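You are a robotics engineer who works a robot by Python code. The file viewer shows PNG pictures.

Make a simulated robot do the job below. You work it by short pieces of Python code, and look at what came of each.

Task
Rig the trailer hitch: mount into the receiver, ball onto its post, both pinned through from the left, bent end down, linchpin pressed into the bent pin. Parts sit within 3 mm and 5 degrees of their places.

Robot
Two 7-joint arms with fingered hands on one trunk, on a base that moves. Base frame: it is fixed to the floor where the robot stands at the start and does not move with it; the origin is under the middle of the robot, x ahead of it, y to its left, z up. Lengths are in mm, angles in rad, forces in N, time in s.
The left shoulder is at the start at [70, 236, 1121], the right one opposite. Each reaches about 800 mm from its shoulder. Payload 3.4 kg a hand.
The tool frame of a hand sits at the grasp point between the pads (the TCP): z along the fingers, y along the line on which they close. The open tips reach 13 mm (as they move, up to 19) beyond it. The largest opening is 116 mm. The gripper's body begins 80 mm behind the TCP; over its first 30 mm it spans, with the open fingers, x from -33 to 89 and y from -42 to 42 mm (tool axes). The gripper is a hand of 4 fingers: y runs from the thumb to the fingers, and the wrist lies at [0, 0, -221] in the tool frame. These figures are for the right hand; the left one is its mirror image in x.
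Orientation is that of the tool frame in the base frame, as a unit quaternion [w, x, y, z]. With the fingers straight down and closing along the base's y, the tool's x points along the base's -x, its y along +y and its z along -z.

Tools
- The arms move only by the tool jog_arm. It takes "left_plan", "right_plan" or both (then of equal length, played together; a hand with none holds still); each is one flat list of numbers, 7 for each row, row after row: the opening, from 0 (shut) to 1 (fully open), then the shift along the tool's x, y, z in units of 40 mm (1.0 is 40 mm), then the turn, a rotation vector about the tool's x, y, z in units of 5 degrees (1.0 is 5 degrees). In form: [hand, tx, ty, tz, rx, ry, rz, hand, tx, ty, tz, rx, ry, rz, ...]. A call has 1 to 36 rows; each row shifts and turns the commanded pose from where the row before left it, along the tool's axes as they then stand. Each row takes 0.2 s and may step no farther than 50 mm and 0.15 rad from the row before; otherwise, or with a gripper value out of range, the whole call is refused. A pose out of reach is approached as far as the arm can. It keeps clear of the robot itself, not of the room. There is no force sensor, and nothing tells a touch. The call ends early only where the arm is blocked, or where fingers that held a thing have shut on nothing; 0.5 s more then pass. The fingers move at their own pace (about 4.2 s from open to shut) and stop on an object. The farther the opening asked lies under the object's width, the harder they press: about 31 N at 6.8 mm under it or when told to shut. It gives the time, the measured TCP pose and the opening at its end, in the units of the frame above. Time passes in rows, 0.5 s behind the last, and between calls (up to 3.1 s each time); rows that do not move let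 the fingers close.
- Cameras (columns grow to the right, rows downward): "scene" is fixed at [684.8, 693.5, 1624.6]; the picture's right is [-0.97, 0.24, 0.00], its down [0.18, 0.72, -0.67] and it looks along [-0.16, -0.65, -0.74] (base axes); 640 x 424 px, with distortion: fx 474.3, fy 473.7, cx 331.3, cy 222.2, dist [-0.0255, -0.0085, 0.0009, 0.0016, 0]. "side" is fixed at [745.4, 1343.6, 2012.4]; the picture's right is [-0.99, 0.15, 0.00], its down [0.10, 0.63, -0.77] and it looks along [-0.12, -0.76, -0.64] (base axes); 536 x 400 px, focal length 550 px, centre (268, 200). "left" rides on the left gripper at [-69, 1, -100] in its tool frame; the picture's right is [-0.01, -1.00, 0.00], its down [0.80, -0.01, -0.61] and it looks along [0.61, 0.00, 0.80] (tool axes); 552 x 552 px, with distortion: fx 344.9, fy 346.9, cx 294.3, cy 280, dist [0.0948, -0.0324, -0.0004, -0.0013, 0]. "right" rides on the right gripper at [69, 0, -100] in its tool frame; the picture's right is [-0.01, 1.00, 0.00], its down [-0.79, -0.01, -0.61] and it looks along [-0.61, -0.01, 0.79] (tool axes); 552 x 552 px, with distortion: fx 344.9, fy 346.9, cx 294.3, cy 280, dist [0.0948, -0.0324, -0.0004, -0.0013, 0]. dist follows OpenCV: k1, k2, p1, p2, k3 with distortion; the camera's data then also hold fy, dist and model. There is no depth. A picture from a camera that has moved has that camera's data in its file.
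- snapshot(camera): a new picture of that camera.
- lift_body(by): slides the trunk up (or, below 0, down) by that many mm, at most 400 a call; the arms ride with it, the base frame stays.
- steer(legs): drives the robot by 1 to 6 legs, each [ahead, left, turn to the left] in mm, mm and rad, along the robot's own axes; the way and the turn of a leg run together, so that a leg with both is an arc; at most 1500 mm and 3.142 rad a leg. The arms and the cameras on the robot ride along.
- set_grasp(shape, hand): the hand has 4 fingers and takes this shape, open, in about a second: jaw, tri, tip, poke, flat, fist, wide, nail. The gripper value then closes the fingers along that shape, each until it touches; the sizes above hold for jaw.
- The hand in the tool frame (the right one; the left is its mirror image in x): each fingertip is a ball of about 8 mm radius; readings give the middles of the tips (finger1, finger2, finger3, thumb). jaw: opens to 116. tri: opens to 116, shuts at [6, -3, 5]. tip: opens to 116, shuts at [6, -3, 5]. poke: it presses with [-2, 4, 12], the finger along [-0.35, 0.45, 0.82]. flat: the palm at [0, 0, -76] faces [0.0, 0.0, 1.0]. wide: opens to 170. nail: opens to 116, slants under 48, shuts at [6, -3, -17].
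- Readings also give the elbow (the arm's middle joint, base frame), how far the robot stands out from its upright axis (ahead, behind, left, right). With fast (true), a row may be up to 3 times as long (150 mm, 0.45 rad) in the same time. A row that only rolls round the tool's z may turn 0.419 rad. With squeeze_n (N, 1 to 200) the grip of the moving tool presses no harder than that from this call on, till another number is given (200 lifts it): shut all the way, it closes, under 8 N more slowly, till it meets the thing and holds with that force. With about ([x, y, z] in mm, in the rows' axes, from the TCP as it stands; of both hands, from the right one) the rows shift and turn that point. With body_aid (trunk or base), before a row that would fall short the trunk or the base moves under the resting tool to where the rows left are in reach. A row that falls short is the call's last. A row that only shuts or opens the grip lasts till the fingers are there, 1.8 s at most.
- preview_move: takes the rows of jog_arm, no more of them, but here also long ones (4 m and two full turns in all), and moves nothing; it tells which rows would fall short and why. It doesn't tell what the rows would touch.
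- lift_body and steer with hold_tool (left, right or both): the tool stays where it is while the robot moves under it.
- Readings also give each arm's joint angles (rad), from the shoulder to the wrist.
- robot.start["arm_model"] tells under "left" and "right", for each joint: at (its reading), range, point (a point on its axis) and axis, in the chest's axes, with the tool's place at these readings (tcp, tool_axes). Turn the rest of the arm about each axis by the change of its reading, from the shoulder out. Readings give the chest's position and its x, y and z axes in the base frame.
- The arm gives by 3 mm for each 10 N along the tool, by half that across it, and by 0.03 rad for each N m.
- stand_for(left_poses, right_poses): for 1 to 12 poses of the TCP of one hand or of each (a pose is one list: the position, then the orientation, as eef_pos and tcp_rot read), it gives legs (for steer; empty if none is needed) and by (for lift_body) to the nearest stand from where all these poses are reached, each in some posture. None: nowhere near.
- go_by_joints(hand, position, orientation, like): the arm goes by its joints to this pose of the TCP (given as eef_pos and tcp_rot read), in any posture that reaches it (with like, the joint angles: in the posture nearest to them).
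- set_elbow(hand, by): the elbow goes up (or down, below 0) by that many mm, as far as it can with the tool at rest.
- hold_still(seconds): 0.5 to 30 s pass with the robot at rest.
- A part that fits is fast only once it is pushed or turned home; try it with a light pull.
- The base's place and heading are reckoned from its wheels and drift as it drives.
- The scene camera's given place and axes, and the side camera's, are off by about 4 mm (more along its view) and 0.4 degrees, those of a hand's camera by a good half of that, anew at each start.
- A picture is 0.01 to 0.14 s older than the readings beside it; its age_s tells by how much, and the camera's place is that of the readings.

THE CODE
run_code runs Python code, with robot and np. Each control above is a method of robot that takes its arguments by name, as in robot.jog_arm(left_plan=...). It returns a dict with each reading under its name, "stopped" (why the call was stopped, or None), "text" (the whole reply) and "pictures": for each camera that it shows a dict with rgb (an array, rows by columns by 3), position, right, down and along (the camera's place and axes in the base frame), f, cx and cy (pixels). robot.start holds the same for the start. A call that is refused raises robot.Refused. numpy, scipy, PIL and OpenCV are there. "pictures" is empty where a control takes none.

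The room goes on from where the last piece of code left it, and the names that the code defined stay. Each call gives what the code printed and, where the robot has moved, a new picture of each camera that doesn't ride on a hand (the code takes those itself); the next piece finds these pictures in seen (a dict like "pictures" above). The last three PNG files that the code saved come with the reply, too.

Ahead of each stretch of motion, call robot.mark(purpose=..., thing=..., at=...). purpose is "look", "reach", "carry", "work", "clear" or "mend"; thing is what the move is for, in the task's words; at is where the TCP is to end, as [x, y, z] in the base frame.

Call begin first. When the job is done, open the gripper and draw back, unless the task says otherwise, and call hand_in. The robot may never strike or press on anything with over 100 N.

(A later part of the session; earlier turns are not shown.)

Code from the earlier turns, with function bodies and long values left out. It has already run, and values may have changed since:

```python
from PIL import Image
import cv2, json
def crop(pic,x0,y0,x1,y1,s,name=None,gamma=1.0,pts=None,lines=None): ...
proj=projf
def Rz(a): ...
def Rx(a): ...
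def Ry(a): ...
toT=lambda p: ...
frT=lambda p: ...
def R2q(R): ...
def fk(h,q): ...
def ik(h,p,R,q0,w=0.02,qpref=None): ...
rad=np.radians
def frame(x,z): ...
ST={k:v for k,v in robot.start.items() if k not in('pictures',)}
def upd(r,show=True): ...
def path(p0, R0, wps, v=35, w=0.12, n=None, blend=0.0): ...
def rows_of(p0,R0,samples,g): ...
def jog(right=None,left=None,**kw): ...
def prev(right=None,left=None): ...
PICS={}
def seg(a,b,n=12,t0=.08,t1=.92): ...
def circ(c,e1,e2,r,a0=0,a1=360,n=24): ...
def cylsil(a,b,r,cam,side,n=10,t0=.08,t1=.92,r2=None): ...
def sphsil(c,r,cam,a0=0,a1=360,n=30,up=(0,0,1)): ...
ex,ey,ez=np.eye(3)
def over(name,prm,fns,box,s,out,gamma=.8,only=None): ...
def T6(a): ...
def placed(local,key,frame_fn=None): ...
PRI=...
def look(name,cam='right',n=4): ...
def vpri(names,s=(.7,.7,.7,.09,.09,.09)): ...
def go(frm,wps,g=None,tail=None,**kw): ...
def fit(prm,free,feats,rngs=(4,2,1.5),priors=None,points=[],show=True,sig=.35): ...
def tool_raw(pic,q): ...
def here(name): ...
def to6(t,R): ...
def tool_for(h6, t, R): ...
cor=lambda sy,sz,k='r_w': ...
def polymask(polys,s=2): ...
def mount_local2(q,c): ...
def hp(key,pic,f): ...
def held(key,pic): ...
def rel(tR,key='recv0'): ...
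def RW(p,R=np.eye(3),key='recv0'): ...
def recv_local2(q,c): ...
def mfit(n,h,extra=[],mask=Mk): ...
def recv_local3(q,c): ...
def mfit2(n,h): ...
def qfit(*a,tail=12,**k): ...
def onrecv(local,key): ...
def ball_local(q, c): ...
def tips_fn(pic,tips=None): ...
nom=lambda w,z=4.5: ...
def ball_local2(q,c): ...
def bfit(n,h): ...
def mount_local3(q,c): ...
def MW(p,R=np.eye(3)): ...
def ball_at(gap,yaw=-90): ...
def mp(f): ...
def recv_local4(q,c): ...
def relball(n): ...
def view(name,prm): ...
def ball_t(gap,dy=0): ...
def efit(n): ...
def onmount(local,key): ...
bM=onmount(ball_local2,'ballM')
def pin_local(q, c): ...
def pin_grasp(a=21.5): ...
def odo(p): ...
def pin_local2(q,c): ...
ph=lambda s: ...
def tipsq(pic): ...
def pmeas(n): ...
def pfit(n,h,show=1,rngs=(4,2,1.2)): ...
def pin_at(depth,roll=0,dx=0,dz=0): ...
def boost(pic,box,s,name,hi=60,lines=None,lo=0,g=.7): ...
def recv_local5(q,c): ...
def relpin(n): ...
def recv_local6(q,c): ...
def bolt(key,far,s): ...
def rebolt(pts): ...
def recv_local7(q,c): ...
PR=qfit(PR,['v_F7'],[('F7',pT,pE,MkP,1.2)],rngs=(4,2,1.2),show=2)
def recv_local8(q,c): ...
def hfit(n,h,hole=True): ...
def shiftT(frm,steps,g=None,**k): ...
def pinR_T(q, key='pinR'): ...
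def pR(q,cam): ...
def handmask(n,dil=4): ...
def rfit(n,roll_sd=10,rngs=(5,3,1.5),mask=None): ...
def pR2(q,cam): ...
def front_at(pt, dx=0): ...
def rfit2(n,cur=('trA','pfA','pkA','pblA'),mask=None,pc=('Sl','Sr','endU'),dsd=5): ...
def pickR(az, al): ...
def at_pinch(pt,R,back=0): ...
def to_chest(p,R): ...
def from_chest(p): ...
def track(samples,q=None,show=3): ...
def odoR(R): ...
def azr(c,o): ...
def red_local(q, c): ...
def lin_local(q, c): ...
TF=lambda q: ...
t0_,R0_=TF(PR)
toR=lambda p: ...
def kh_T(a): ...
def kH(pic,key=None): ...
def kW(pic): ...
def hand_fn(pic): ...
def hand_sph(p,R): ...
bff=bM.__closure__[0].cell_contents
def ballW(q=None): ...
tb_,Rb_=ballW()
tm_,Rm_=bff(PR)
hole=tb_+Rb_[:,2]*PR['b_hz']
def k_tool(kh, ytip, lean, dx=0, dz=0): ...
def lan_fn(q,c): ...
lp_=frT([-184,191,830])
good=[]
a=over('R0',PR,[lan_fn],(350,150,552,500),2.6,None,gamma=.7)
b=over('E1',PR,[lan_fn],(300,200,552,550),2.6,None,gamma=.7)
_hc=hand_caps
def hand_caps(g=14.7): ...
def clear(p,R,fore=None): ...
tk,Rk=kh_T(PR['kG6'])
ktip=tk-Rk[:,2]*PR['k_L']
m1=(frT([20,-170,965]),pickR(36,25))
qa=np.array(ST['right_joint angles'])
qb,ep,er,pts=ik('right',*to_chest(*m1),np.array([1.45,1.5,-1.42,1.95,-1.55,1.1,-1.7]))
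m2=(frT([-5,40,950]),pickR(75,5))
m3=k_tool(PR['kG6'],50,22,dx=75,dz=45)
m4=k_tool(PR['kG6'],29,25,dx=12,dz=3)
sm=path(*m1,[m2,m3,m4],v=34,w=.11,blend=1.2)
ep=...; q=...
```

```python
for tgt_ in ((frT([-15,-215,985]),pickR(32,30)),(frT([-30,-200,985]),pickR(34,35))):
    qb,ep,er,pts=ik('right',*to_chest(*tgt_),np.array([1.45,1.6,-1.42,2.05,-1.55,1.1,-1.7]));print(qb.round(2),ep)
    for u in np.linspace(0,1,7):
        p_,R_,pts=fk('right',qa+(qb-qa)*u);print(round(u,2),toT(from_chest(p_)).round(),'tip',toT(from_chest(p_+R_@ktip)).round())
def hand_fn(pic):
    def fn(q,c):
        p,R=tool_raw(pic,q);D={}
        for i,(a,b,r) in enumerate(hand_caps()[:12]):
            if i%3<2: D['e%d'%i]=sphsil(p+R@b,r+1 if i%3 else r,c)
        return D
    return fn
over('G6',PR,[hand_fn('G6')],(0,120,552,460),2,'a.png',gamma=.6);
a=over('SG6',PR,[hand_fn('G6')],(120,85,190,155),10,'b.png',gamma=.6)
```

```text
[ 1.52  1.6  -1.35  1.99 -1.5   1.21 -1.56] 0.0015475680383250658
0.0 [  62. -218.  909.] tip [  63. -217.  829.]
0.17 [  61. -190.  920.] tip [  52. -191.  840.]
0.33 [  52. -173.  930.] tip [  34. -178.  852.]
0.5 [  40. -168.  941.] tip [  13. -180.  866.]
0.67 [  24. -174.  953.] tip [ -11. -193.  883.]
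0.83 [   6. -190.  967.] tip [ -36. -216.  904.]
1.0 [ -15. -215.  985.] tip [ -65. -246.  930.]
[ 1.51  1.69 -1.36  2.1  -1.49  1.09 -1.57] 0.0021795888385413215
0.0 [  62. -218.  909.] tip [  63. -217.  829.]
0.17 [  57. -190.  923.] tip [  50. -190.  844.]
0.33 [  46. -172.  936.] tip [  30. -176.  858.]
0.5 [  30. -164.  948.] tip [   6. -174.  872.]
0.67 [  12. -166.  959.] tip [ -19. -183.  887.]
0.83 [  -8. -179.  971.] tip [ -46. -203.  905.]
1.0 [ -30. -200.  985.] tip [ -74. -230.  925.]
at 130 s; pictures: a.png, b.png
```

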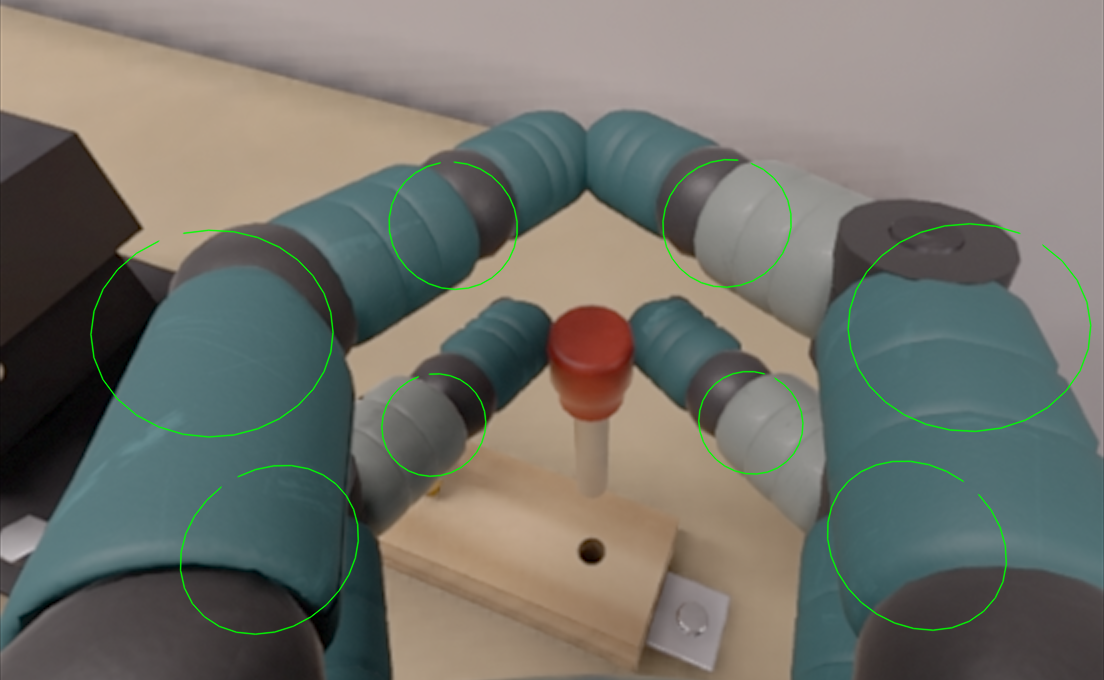

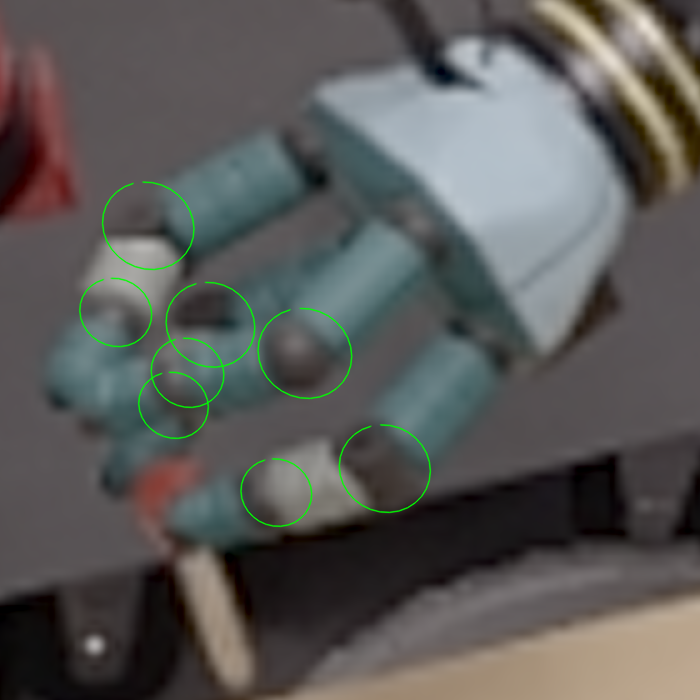

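```python
m1=(frT([-30,-200,985]),pickR(34,35))
qb=ik('right',*to_chest(*m1),np.array([1.45,1.6,-1.42,2.05,-1.55,1.1,-1.7]))[0]
robot.mark(purpose='carry',thing='ball pin',at=odo(k_tool(PR['kG6'],22,25)[0]))
r=robot.go_by_joints(hand='right',position=odo(m1[0]),orientation=[float(x) for x in R2q(odoR(m1[1]))],like=[float(x) for x in qb]);upd(r)
look('G7',n=8);vpri(['G7']);look('SG7','scene',n=8)
PR['kG7']=PR['kG6'].copy()
a=over('G7',PR,[kH('G7')],(260,260,330,385),8,None,gamma=.8);b=crop(PICS['G7'],260,260,330,385,8,gamma=.8)
Image.fromarray(np.hstack([a,b])).save('a.png')
uv=proj(view('SG7',PR),kW('G7')[0][None])[0];bx=(uv[0]-25,uv[1]-25,uv[0]+35,uv[1]+35)
a=over('SG7',PR,[kH('G7')],bx,9,None,gamma=.8,only=['Sl','Sr','tip','top','botN']);b=crop(PICS['SG7'],*bx,9,gamma=.8)
Image.fromarray(np.hstack([a,b])).save('b.png')
```

```text
stopped: None | t 131.9 R [841.8, -372.7, 984.9] [-0.109, 0.888, 0.347, 0.281] w 5.4 q [1.44, 1.709, -1.293, 2.121, -1.48, 1.072, -1.567] elb [506.0, -643.3, 1128.1] base [282.5, -179.7, 0.329] chest [285.5, -179.3, 1119.5]
at 132 s; pictures: scene, side, a.png, b.png
```

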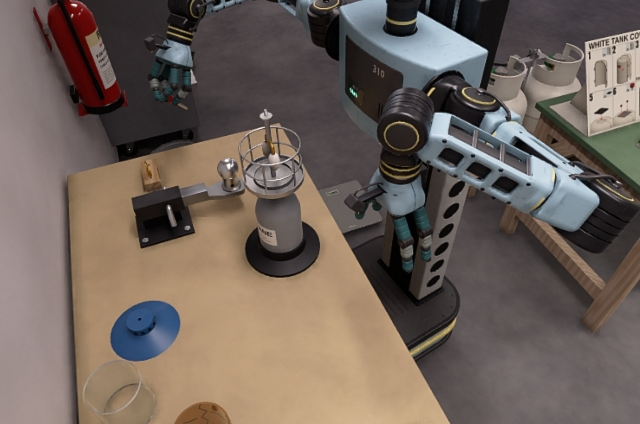

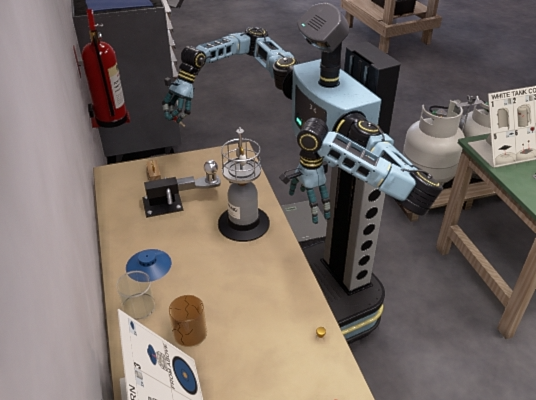

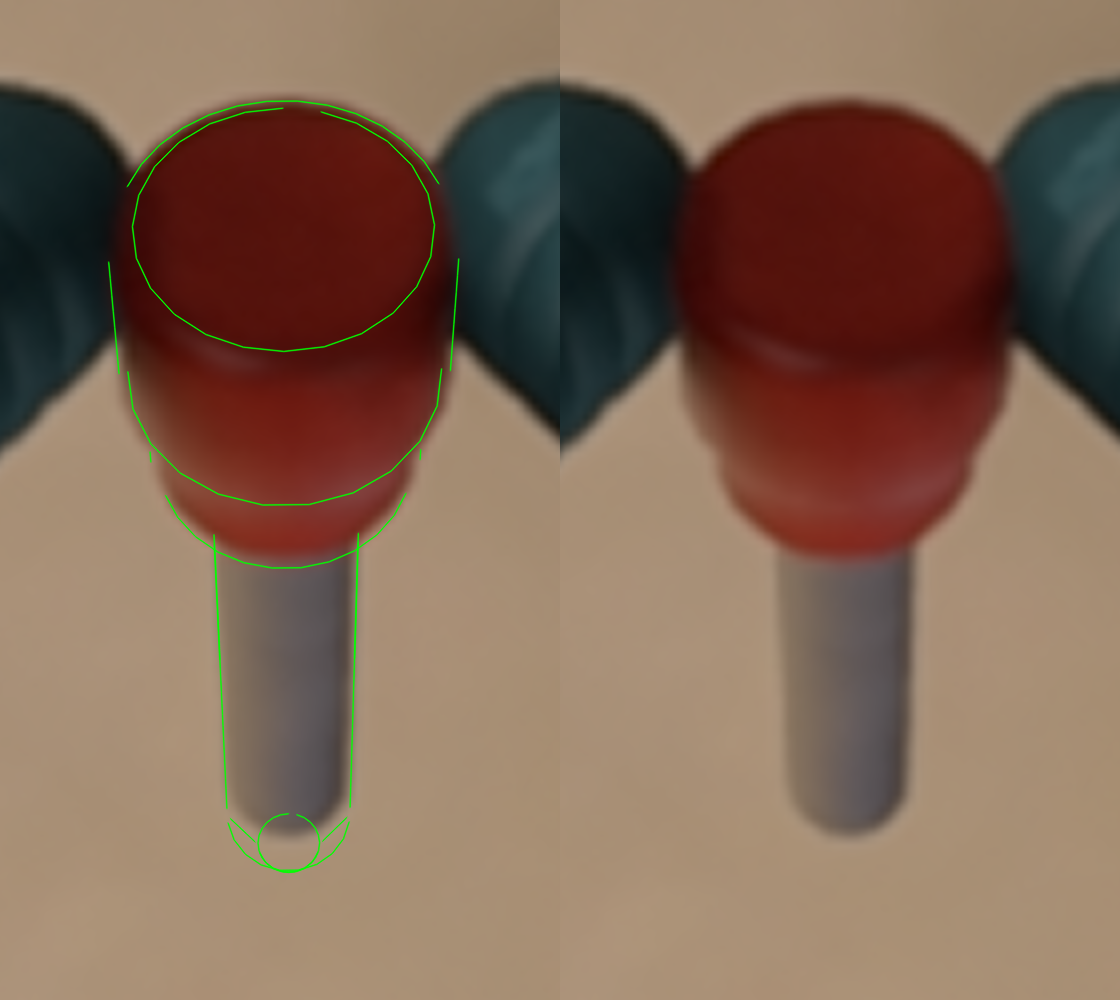

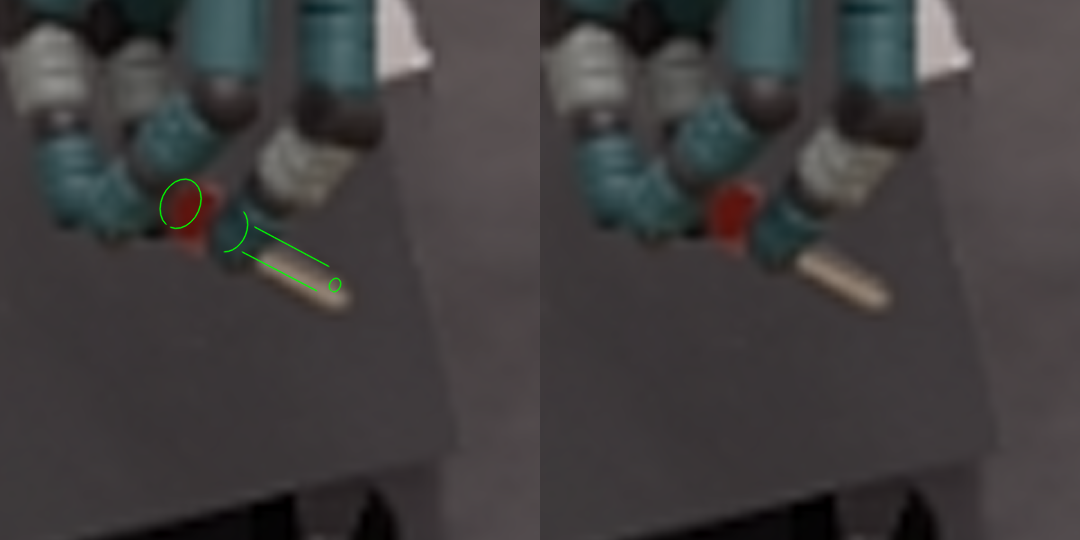

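```python
def kfit(n,init,rngs=(5,3,1.5),cur=('topF','botN','Sl','Sr','shN'),mask=None,thr=1.0):
    PR['k'+n]=np.array(init,float);PRI['k'+n]=(np.array(init,float),[.3,1,1,5,2])
    PR.update(fit(PR,['k'+n],[(n,kH(n),list(cur),mask,thr)],rngs=rngs,show=1))
kfit('G7',PR['kG6']+[0,0,0,2.5,0])
p_=look('G7b',n=8);vpri(['G7b']);print(p_['r'].get('time'),PICS['G7']['r'].get('time'))
kfit('G7b',PR['kG7'])
print(ST['right_fingertips'],p_['r'].get('right_fingertips'))
```

```text
kG7 [-19.68  -0.2    3.47  16.8   -0.21] +- [0.2  0.05 0.26 0.14 0.07]

G7 topF:-0.01/0.09(14) botN:-0.09/0.21(12) Sl:0.03/0.12(23) Sr:-0.04/0.15(23) shN:0.03/0.10(10)
None None
kG7b [-19.68  -0.21   3.46  16.82  -0.2 ] +- [0.2  0.05 0.26 0.14 0.07]

G7b topF:-0.01/0.06(14) botN:-0.09/0.23(12) Sl:0.03/0.12(23) Sr:-0.04/0.15(23) shN:0.03/0.11(10)
[[19.1, 5.7, 4.2], [-19.0, 14.7, 5.0], [-17.8, -14.8, 4.7], [18.6, -7.4, 4.2]] None
at 132 s; pictures: none, as the robot has not moved
```

```python
h=here('G7b');kh=PR['kG7b']+[0,0,0,1,0]
m2=(frT([-15,35,950]),pickR(75,4));m3=k_tool(kh,42,21,dx=48,dz=22)
sm=path(*h,[m2,m3],v=36,w=.11,blend=1.2);q=np.array(ST['right_joint angles'])
for p_,R_ in sm[-9:]:
    q,ep,er,pts=ik('right',*to_chest(p_,R_),q);print(toT(p_).round(),'tip',toT(p_+R_@ktip).round(),clear(p_,R_,(from_chest(pts[3]),from_chest(pts[5]))),q.round(2))
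rows=rows_of(*h,sm,0)
r=prev(np.vstack([rows,rows_of(*m3,path(*m3,[k_tool(kh,22,25),k_tool(kh,-28,25)]),0)]))
if 'every row is in reach' in r['text']:
    jog(rows,squeeze_n=32)
    look('G8',n=8);vpri(['G8']);PR['kG8']=kh.copy()
    over('G8',PR,[kH('G8'),bM],(0,100,552,480),2,'a.png',gamma=.8)
    print(ST['right_fingertips'])
```

```text
[-18.  -1. 955.] tip [-44. -71. 925.] {'lantern': (136.9, 8), 'ball': (72.8, 0), 'plate': (85.0, 0)} [ 1.52  0.78 -1.35  1.68 -1.59  1.61 -1.7 ]
[-18.  24. 949.] tip [-40. -49. 924.] {'lantern': (117.8, 8), 'ball': (69.4, 0), 'plate': (80.1, 0)} [ 1.52  0.65 -1.36  1.57 -1.59  1.67 -1.76]
[-23.  44. 939.] tip [-42. -31. 919.] {'lantern': (100.2, 8), 'ball': (64.8, 0), 'plate': (70.5, 3)} [ 1.52  0.53 -1.38  1.46 -1.59  1.72 -1.81]
[-32.  61. 925.] tip [-48. -17. 910.] {'lantern': (83.7, 8), 'ball': (58.2, 0), 'plate': (58.1, 3)} [ 1.51  0.43 -1.4   1.36 -1.58  1.78 -1.86]
[-43.  76. 910.] tip [-54.  -3. 901.] {'lantern': (70.2, 8), 'ball': (54.6, 0), 'plate': (49.5, 3)} [ 1.49  0.32 -1.42  1.25 -1.58  1.83 -1.91]
[-53.  91. 895.] tip [-60.  11. 891.] {'lantern': (58.5, 8), 'ball': (56.2, 0), 'plate': (48.0, 3)} [ 1.47  0.21 -1.44  1.12 -1.58  1.88 -1.98]
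[-63. 106. 880.] tip [-66.  26. 881.] {'lantern': (47.0, 8), 'ball': (62.9, 0), 'plate': (54.2, 3)} [ 1.44  0.08 -1.46  0.96 -1.6   1.93 -2.06]
[-71. 118. 868.] tip [-70.  38. 873.] {'lantern': (35.6, 8), 'ball': (70.7, 0), 'plate': (62.8, 3)} [ 1.42 -0.03 -1.48  0.81 -1.62  1.96 -2.14]
[-74. 123. 863.] tip [-72.  43. 870.] {'lantern': (28.9, 99), 'ball': (75.0, 0), 'plate': (67.7, 3)} [ 1.41 -0.09 -1.48  0.72 -1.64  1.98 -2.19]
every row is in reach
right fingertips at the last pose, as now bent (base frame): [[713.0, -119.0, 830.0], [730.0, -153.0, 837.0], [705.0, -157.0, 848.0], [702.0, -121.0, 835.0]]
stopped: None | t 136.4 R [751.2, -59.5, 861.9] [0.006, 0.611, 0.756, -0.233] w 5.4 q [1.485, -0.066, -1.646, 0.773, -1.461, 1.915, -2.166] elb [663.7, -248.3, 1093.6] base [282.5, -179.7, 0.329] chest [286.8, -175.7, 1120.2]
[[19.1, 5.7, 4.2], [-19.0, 14.7, 5.0], [-17.8, -14.8, 4.7], [18.6, -7.4, 4.2]]
at 136 s; pictures: scene, side, a.png
```

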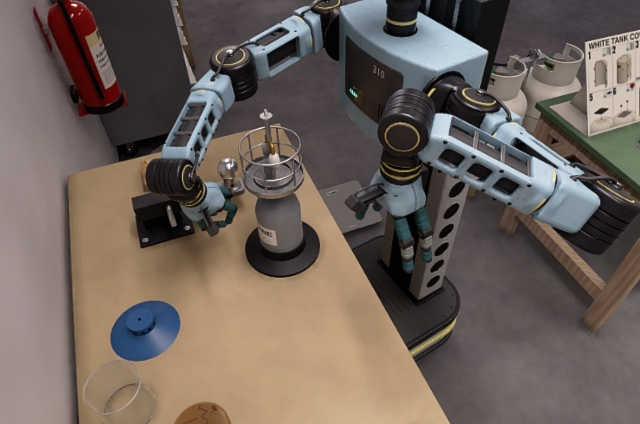

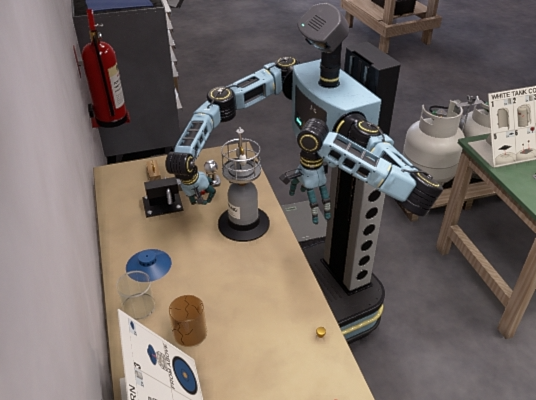

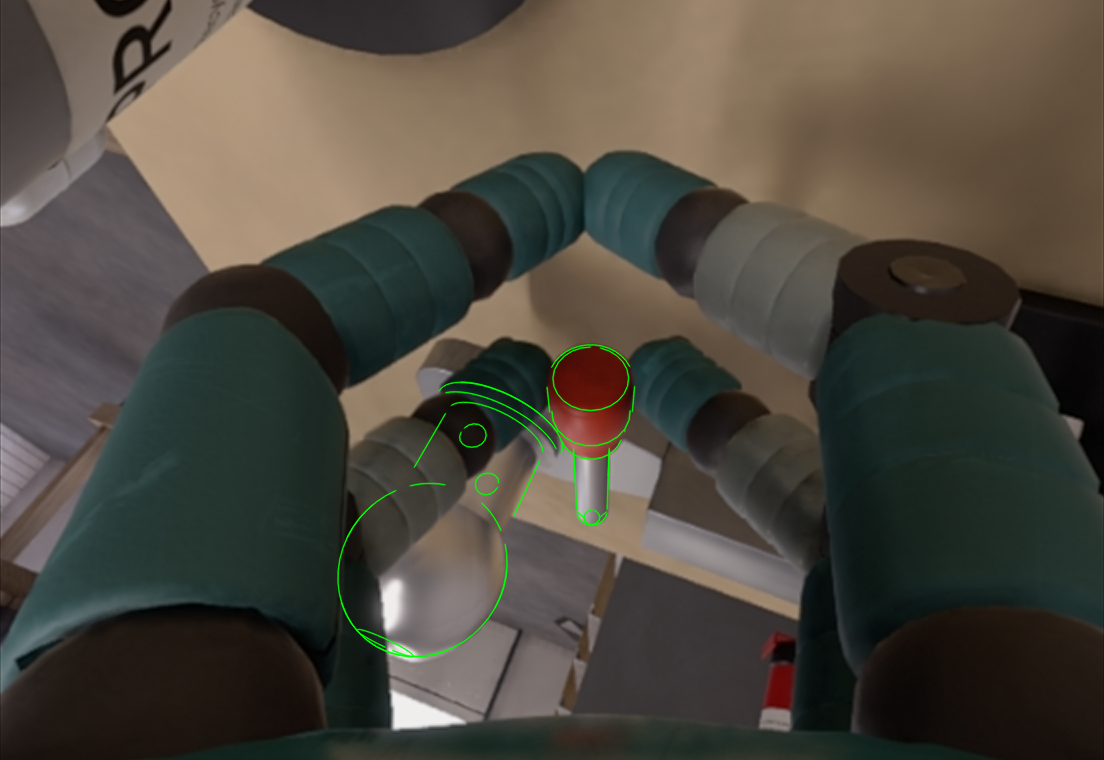

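```python
kfit('G8',kh,rngs=(3,2,1.2))
print(list(bM(PR,view('G8',PR)['position']).keys()))
over('G8',PR,[lan_fn],(0,0,330,260),3,'a.png',gamma=.8)
look('SG8','scene',n=8)
uv=proj(view('SG8',PR),kW('G8')[0][None])[0];bx=(uv[0]-25,uv[1]-40,uv[0]+45,uv[1]+30)
a=over('SG8',PR,[kH('G8'),bM],bx,8,None,gamma=.8,only=['Sl','Sr','tip','top','botN','hm']);b=crop(PICS['SG8'],*bx,8,gamma=.8)
Image.fromarray(np.hstack([a,b])).save('b.png')
q=np.array(ST['right_joint angles'])
for a_ in((42,21,48,22),(29,25,10,-4),(22,25,0,0),(18,25,0,0),(0,25,0,0)):
    pose=k_tool(PR['kG8'],*a_);q,ep,er,pts=ik('right',*to_chest(*pose),q)
    print(a_,clear(*pose),clear(pose[0]+[0,0,500],pose[1],(from_chest(pts[3]),from_chest(pts[5])))['lantern'],q.round(2))
```

```text
kG8 [-19.59  -0.18   3.43  17.91   0.02] +- [0.21 0.05 0.27 0.15 0.07]

G8 topF:-0.02/0.07(14) botN:-0.11/0.23(11) Sl:0.18/0.42(16) Sr:-0.04/0.17(23) shN:-0.03/0.17(10)
['fb', 'ftop', 'nb', 'sph', 'top', 'hp', 'hm', 'nl', 'nr', 'fb2', 's1', 's2', 's3', 's4', 's5']
(42, 21, 48, 22) {'lantern': (30.5, 8), 'ball': (74.9, 0), 'plate': (67.6, 3)} (31.1, 99) [ 1.48 -0.07 -1.65  0.76 -1.46  1.91 -2.17]
(29, 25, 10, -4) {'lantern': (8.3, 8), 'ball': (62.1, 1), 'plate': (54.2, 3)} (30.0, 99) [ 1.44  0.05 -1.68  1.   -1.39  1.87 -2.06]
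(22, 25, 0, 0) {'lantern': (7.1, 8), 'ball': (56.0, 1), 'plate': (47.6, 3)} (27.7, 99) [ 1.45  0.1  -1.68  1.1  -1.37  1.86 -2.01]
(18, 25, 0, 0) {'lantern': (10.4, 8), 'ball': (52.1, 1), 'plate': (43.6, 3)} (29.7, 99) [ 1.45  0.12 -1.68  1.12 -1.37  1.86 -2.  ]
(0, 25, 0, 0) {'lantern': (26.0, 8), 'ball': (34.7, 1), 'plate': (25.9, 3)} (38.4, 99) [ 1.45  0.19 -1.68  1.2  -1.37  1.86 -1.99]
at 136 s; pictures: a.png, b.png
```

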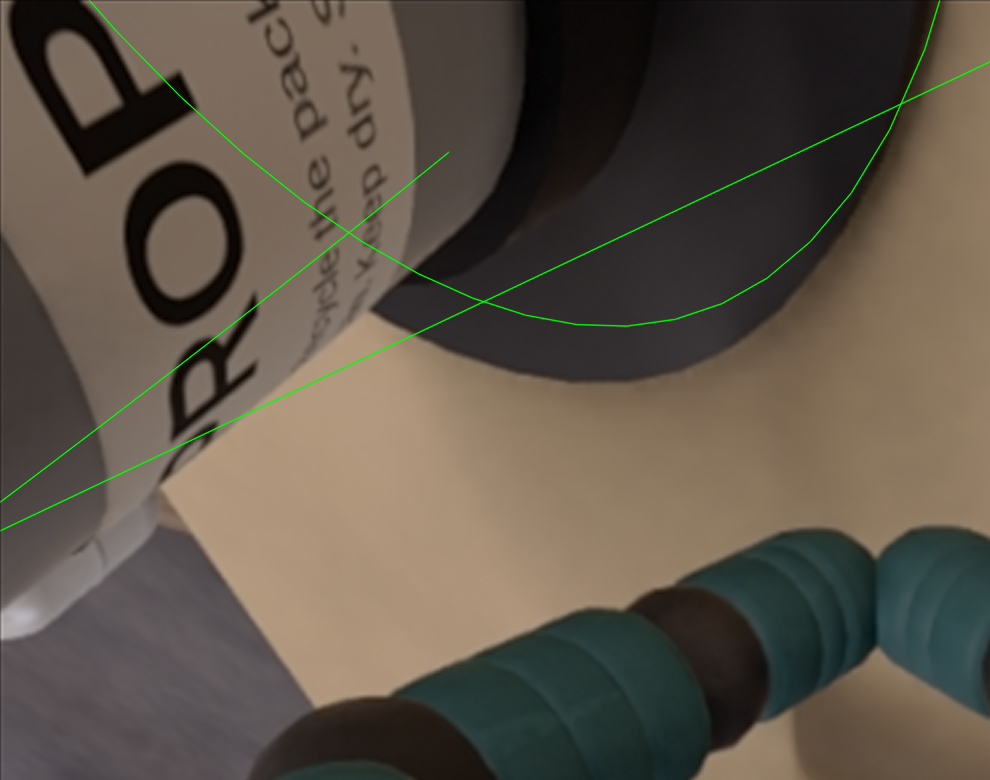

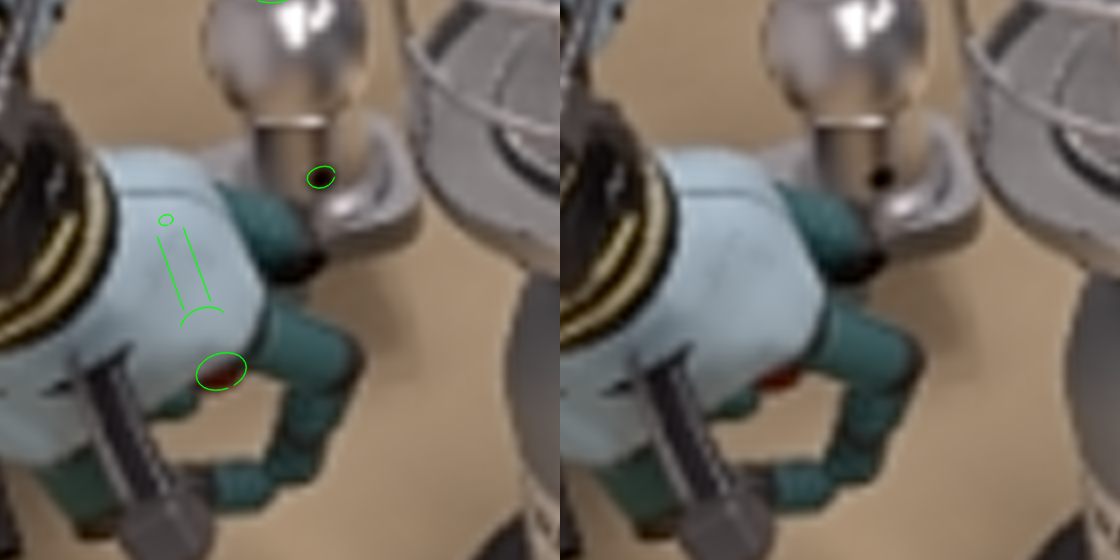

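```python
def lan_fn(q,c):
    x,y=q['lan'];o=t0_+R0_@[x,y,0];P_=lambda z:np.array([o[0],o[1],z]);C={};a=azr(c,o)
    for k,n in((1,'l'),(-1,'r')): C['b'+n]=cylsil(P_(815),P_(890),q['lan_r'],c,k,12,0,1)
    C['footN']=circ(P_(759.3),ex,ey,q['lan_f'],a-65,a+65,n=30);C['footG']=circ(P_(q['lan_fz']),R0_[:,0],R0_[:,1],q['lan_f'],-130,-85,n=16)
    C['footH']=circ(P_(759.3),R0_[:,0],R0_[:,1],q['lan_f'],-25,0,n=10)
    C['footF']=circ(P_(q['lan_fz']),ex,ey,q['lan_f'],a+95,a+125,n=8);C['footF2']=circ(P_(q['lan_fz']),ex,ey,q['lan_f'],a-125,a-95,n=8)
    return C
PR.update(lan=np.array([-186.,178]),lan_r=48.,lan_f=87.,lan_fz=765.);PRI['lan_fz']=(765,3)
PR.update(fit(PR,['lan','lan_r','lan_f','lan_fz'],[('G8',lan_fn,['br','footG','footH']),('SG6',lan_fn,['bl','br','footN','footF','footF2'])],rngs=(8,4,2),show=1))
a=over('G8',PR,[lan_fn],(0,0,330,260),2.4,None,gamma=.8,only=['br','footG','footH']);b=over('SG6',PR,[lan_fn],(235,180,335,290),5.67,None,gamma=.7)
Image.fromarray(np.hstack([a[:620],b[:620]])).save('a.png')
```

```text
lan [-187.26  178.83] +- [0.18 0.2 ]
lan_r 49.06 +- [0.12]; lan_f 89.01 +- [0.16]; lan_fz 766.26 +- [0.41]; 
G8 br:-0.15/0.59(11) footG:0.01/0.56(10) footH:-0.42/0.58(4)
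SG6 bl:-0.06/0.26(11) br:-0.27/0.55(11) footN:-0.02/0.18(30) footF:0.56/0.04(8) footF2:0.88/0.09(8)
at 136 s; pictures: a.png
```

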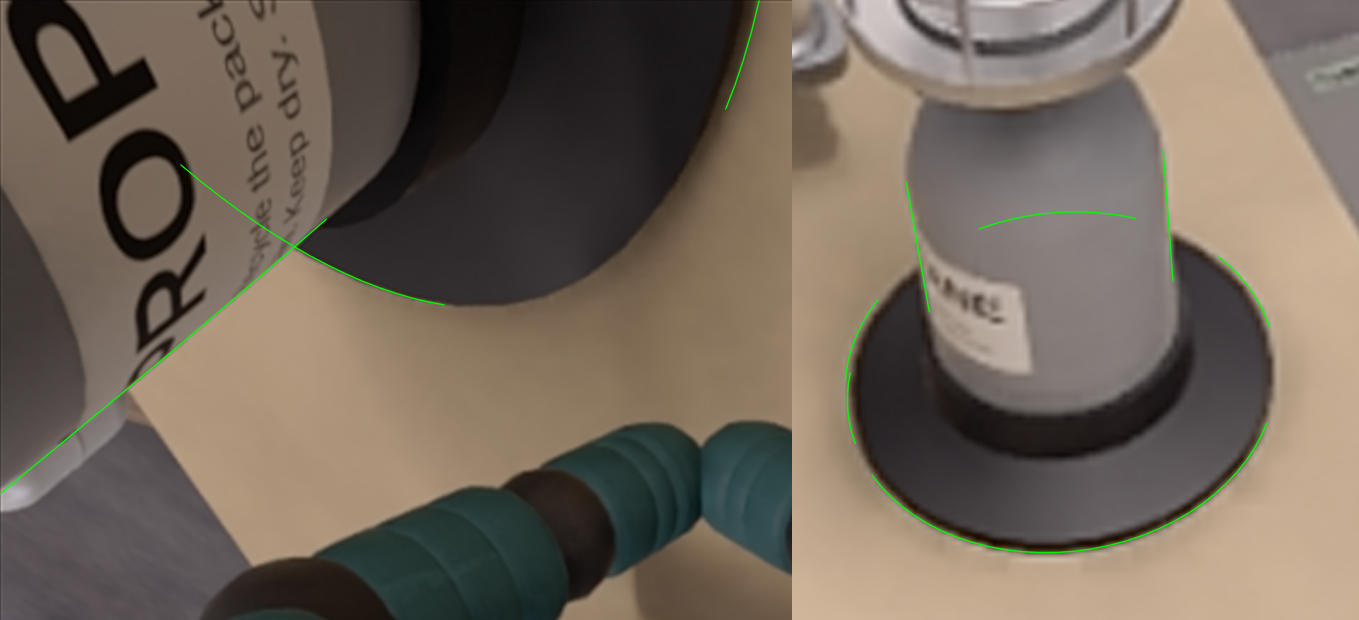

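```python
def pip_fn(q,c):
    p,R=tool_raw('G8',q);y,z,r=q['pip'];return {'a':sphsil(p+R@[19,y,z],r,c,-75,75,24,up=R@[1,.4,1])}
PR['pip']=np.array([-37,-35,10.3]);PRI['pip']=(PR['pip'].copy(),[5,5,1])
PR.update(fit(PR,['pip'],[('G8',pip_fn,['a'])],rngs=(10,5,2)))
over('G8',PR,[pip_fn],(40,190,240,340),4,'a.png',gamma=.6)
def hand_caps(g=14.7):
    C=[];py,pz,pr=PR['pip']
    for sx,gy in((-19,g),(19,6.5)):
        for sy in(-1,1):
            P_=[np.array([sx,sy*gy,4.7]),np.array([sx,sy*(gy+11),-12]),np.array([sx,sy*((gy-6.5)*.8-py),pz]),np.array([sx,sy*29,-82])]
            C+=[(P_[0],P_[1],8.3),(P_[1],P_[2],9.5),(P_[2],P_[3],pr+.5)]
    C+=[(np.array([76,-1,-109]),np.array([76,1,-109]),17)]
    C+=[(np.array([sx*19,sy*28,-92]),np.array([sx*12,sy*14,-140]),15) for sx in(-1,1) for sy in(-1,1)]+[(np.array([0,0,-135]),np.array([0,0,-190]),34),(np.array([0,0,-215]),np.array([0,0,-221]),48)]
    return C
def clear(p,R,fore=None):
    S=hand_sph(p,R)
    if fore is not None: S=np.vstack([S]+[[*(toR(fore[0]+(fore[1]-fore[0])*u)+[0,0,t0_[2]]),50,99] for u in np.linspace(0,1,12)])
    d=np.hypot(S[:,0]-PR['lan'][0],S[:,1]-PR['lan'][1])
    lan=np.minimum(np.hypot(d-49,np.maximum(S[:,2]-1150,0)),np.hypot(np.maximum(d-62,0),np.maximum(np.maximum(975-S[:,2],S[:,2]-1088),0)))-S[:,3]
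    bc=toR(tb_)+[0,0,t0_[2]];bl=np.linalg.norm(S[:,:3]-bc-[0,0,53.6],axis=1)-25.2-S[:,3]
    pl=np.hypot(np.maximum(np.abs(S[:,1]-bc[1])-26.9,0),np.maximum(S[:,2]-np.where(S[:,0]>-60,854,bc[2]),0))-S[:,3]
    return {k:(round(float(v.min()),1),int(S[v.argmin(),4])) for k,v in dict(lantern=lan,ball=bl,plate=pl).items()}
def k_tool(kh,ytip,lean,dx=0,dz=0,yaw=0,pit=0):
    t,Rk=kh_T(kh);Rw=Rm_@Rz(rad(-yaw))@Rx(rad(pit))@Ry(rad(lean))@frame([0,0,-1],[0,1,0]);R=Rw@Rk.T
    return hole+Rm_@[dx,ytip,dz]+Rw[:,2]*PR['k_L']-R@t,R
q=np.array(ST['right_joint angles'])
for a_ in((24,25,10,-4),(24,30,10,-4),(24,30,10,-4,3),(20,25,0,0),(20,30,0,0),(20,30,0,0,3),(20,33,0,0,3),(14,30,0,0,0),(0,30,0,0)):
    pose=k_tool(PR['kG8'],*a_);q,ep,er,pts=ik('right',*to_chest(*pose),q)
    print(a_,clear(*pose),clear(pose[0]+[0,0,500],pose[1],(from_chest(pts[3]),from_chest(pts[5])))['lantern'],q.round(2))
```

```text
pip [-39.19 -31.     8.15] +- [0.08 0.21 0.08]

G8 a:-0.15/0.52(21)
(24, 25, 10, -4) {'lantern': (9.8, 7), 'ball': (57.3, 1), 'plate': (49.4, 3)} (30.6, 99) [ 1.44  0.07 -1.68  1.02 -1.39  1.87 -2.05]
(24, 30, 10, -4) {'lantern': (12.1, 7), 'ball': (56.9, 1), 'plate': (49.3, 3)} (37.6, 99) [ 1.42  0.02 -1.69  0.89 -1.34  1.92 -2.14]
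(24, 30, 10, -4, 3) {'lantern': (15.8, 7), 'ball': (57.4, 1), 'plate': (48.6, 3)} (43.7, 99) [ 1.42  0.02 -1.69  0.86 -1.32  1.91 -2.12]
(20, 25, 0, 0) {'lantern': (6.1, 7), 'ball': (54.1, 1), 'plate': (45.8, 3)} (27.1, 99) [ 1.45  0.11 -1.68  1.11 -1.37  1.86 -2.  ]
(20, 30, 0, 0) {'lantern': (8.0, 7), 'ball': (53.5, 1), 'plate': (45.6, 3)} (35.8, 99) [ 1.43  0.07 -1.68  1.   -1.32  1.91 -2.09]
(20, 30, 0, 0, 3) {'lantern': (11.0, 7), 'ball': (53.6, 1), 'plate': (44.9, 3)} (42.9, 99) [ 1.43  0.07 -1.68  0.97 -1.31  1.9  -2.06]
(20, 33, 0, 0, 3) {'lantern': (12.4, 7), 'ball': (53.3, 1), 'plate': (44.9, 3)} (46.9, 99) [ 1.42  0.04 -1.69  0.89 -1.28  1.93 -2.11]
(14, 30, 0, 0, 0) {'lantern': (12.7, 7), 'ball': (47.7, 1), 'plate': (39.7, 3)} (39.5, 99) [ 1.43  0.09 -1.68  1.03 -1.32  1.91 -2.08]
(0, 30, 0, 0) {'lantern': (24.4, 7), 'ball': (34.2, 1), 'plate': (25.9, 3)} (47.4, 99) [ 1.44  0.15 -1.69  1.09 -1.32  1.9  -2.07]
at 136 s; pictures: a.png
```

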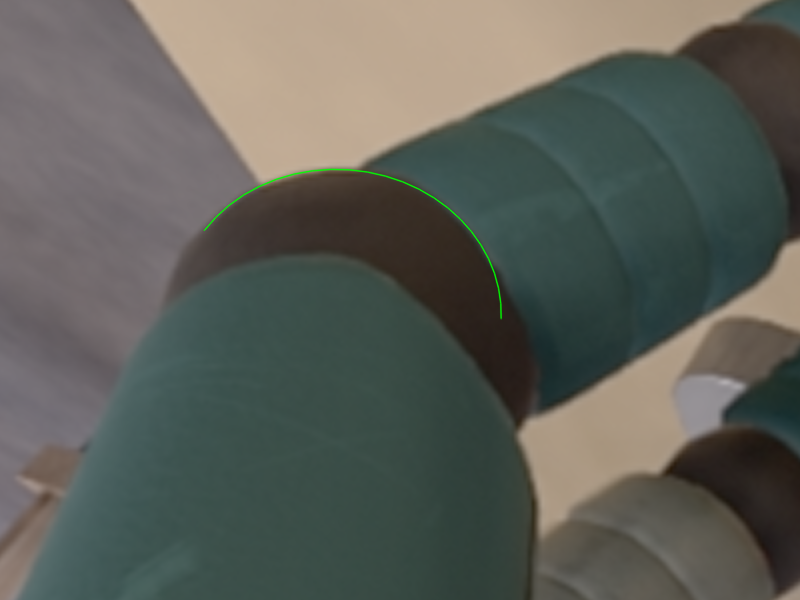

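```python
h=here('G8')
m4=k_tool(PR['kG8'],24,30,10,0,2)
go(h,[m4],0,v=14,w=.06)
look('G9',n=8);vpri(['G9']);PR['kG9']=PR['kG8'].copy()
a=over('G9',PR,[kH('G9'),bM],(205,290,365,470),4,None,gamma=.7);b=crop(PICS['G9'],205,290,365,470,4,gamma=.7)
Image.fromarray(np.hstack([a,b])).save('a.png')
```

```text
stopped: None | t 137.9 R [719.5, -82.7, 842.3] [-0.052, 0.605, 0.74, -0.288] w 5.6 q [1.477, 0.023, -1.756, 0.895, -1.243, 1.888, -2.121] elb [678.4, -270.8, 1089.8] base [282.5, -179.7, 0.329] chest [286.3, -176.9, 1117.9]
at 138 s; pictures: scene, side, a.png
```

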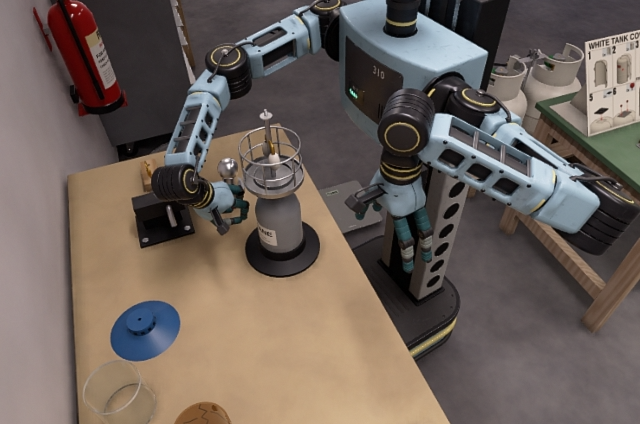

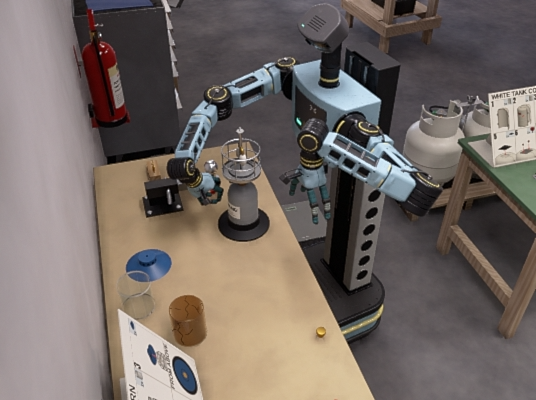

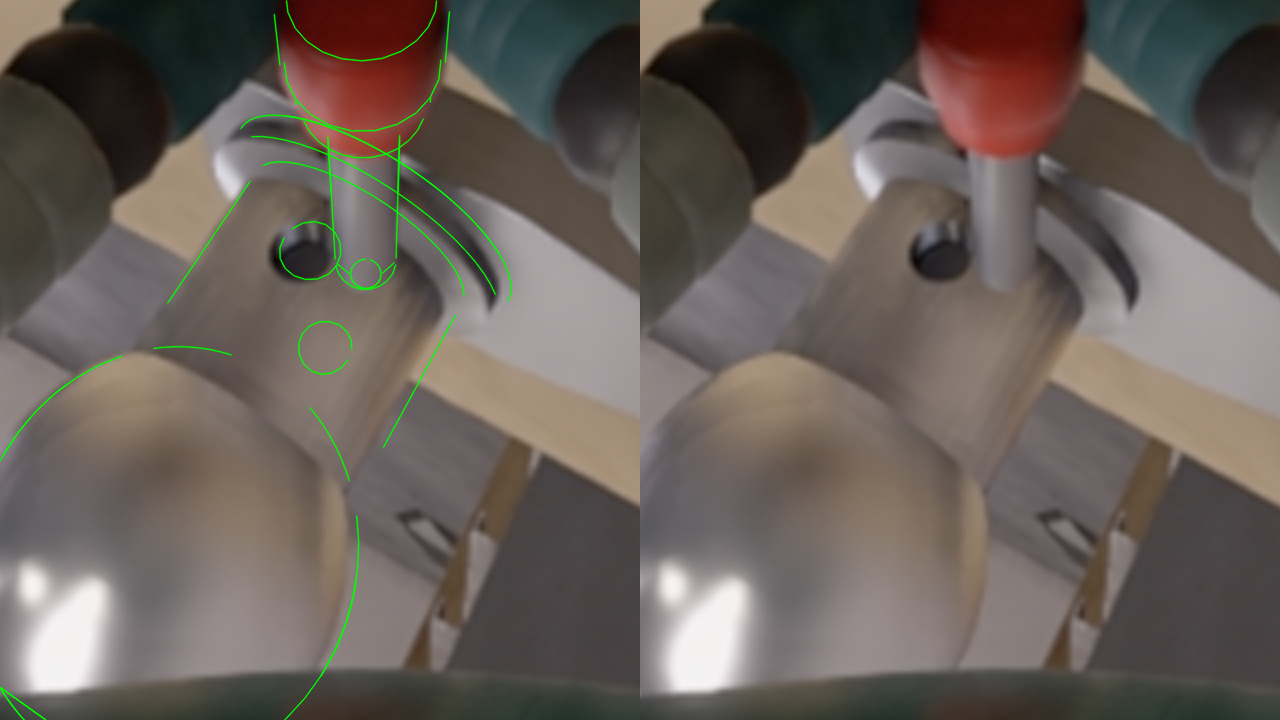

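```python
_b2=ball_local2
def ball_local3(q,c):
    C=_b2(q,c);cz=np.array([0,0,q['b_z']]);az=np.degrees(np.arctan2(c[1],c[0]))
    C['sA']=sphsil(cz,q['b_r'],c,35,140,22);C['sB']=sphsil(cz,q['b_r'],c,-140,-35,22);C['fbA']=circ([0,0,0],ex,ey,q['b_fr'],az-75,az+75,30)
    return C
bM3=placed(ball_local3,'ballM',bff)
MK=polymask([[(212,345),(240,325),(262,314),(274,300),(280,325),(286,332),(287,358),(292,365),(302,365),(306,358),(307,330),(316,305),(330,315),(352,338),(385,362),(405,385),(400,452),(195,452),(192,385)]]) if False else None
MK=np.zeros((552,552),np.uint8);cv2.fillPoly(MK,[np.array([(236,345),(248,328),(264,314),(274,304),(279,325),(286,332),(287,358),(292,365),(302,365),(306,358),(307,330),(316,305),(330,318),(350,340),(375,365),(403,388),(398,452),(197,452),(196,392),(222,368)])],1)
n='G9';vpri([n],s=(1.2,1.2,1.2,.09,.09,.09))
PRI['ballM']=(np.array([0,0,0,0,0,-90.]),[.01,.01,.01,.3,.3,4])
PR.update(fit(PR,['v_G9'],[(n,bM3,['sA','sB','nl','nr','hm'],MK,1.5)],rngs=(4,2.5,1.5),show=2))
Qb=fit(PR,['v_G9','ballM','b_hz','b_hr'],[(n,bM3,['sA','sB','nl','nr','hm','fbA'],MK,1.5)],rngs=(2,1.5,1.2),show=2)
a=over('G9',Qb,[kH('G9'),bM3],(245,300,345,420),6,None,gamma=.7,only=['sA','sB','nl','nr','hm','fbA','Sl','Sr','shN']);b=crop(PICS['G9'],245,300,345,420,6,gamma=.7)
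Image.fromarray(np.hstack([a,b])).save('a.png')
crop(PICS['G9'],265,335,315,375,20,'b.png',gamma=.55);
```

```text
v_G9 [ 1.27  2.53 -0.23  0.01 -0.04  0.  ] +- [0.17 0.39 0.2  0.09 0.07 0.09]

G9 sA:-0.03/0.54(10) sB:0.05/0.45(15) nl:0.40/0.32(9) nr:-0.59/0.29(9) hm:-0.18/0.33(15)
v_G9 [ 1.34  2.42 -0.31  0.02 -0.02  0.01] +- [0.19 0.33 0.21 0.09 0.09 0.09]
ballM [ -0.    -0.     0.    -0.22  -0.06 -89.96] +- [0.01 0.01 0.01 0.15 0.25 0.34]
b_hz 15.15 +- [0.11]; b_hr 4.39 +- [0.06]; 
G9 sA:-0.07/0.36(9) sB:-0.01/0.40(15) nl:0.45/0.25(8) nr:-0.51/0.26(9) hm:0.07/0.31(14) fbA:-0.04/0.17(21)
at 138 s; pictures: a.png, b.png
```

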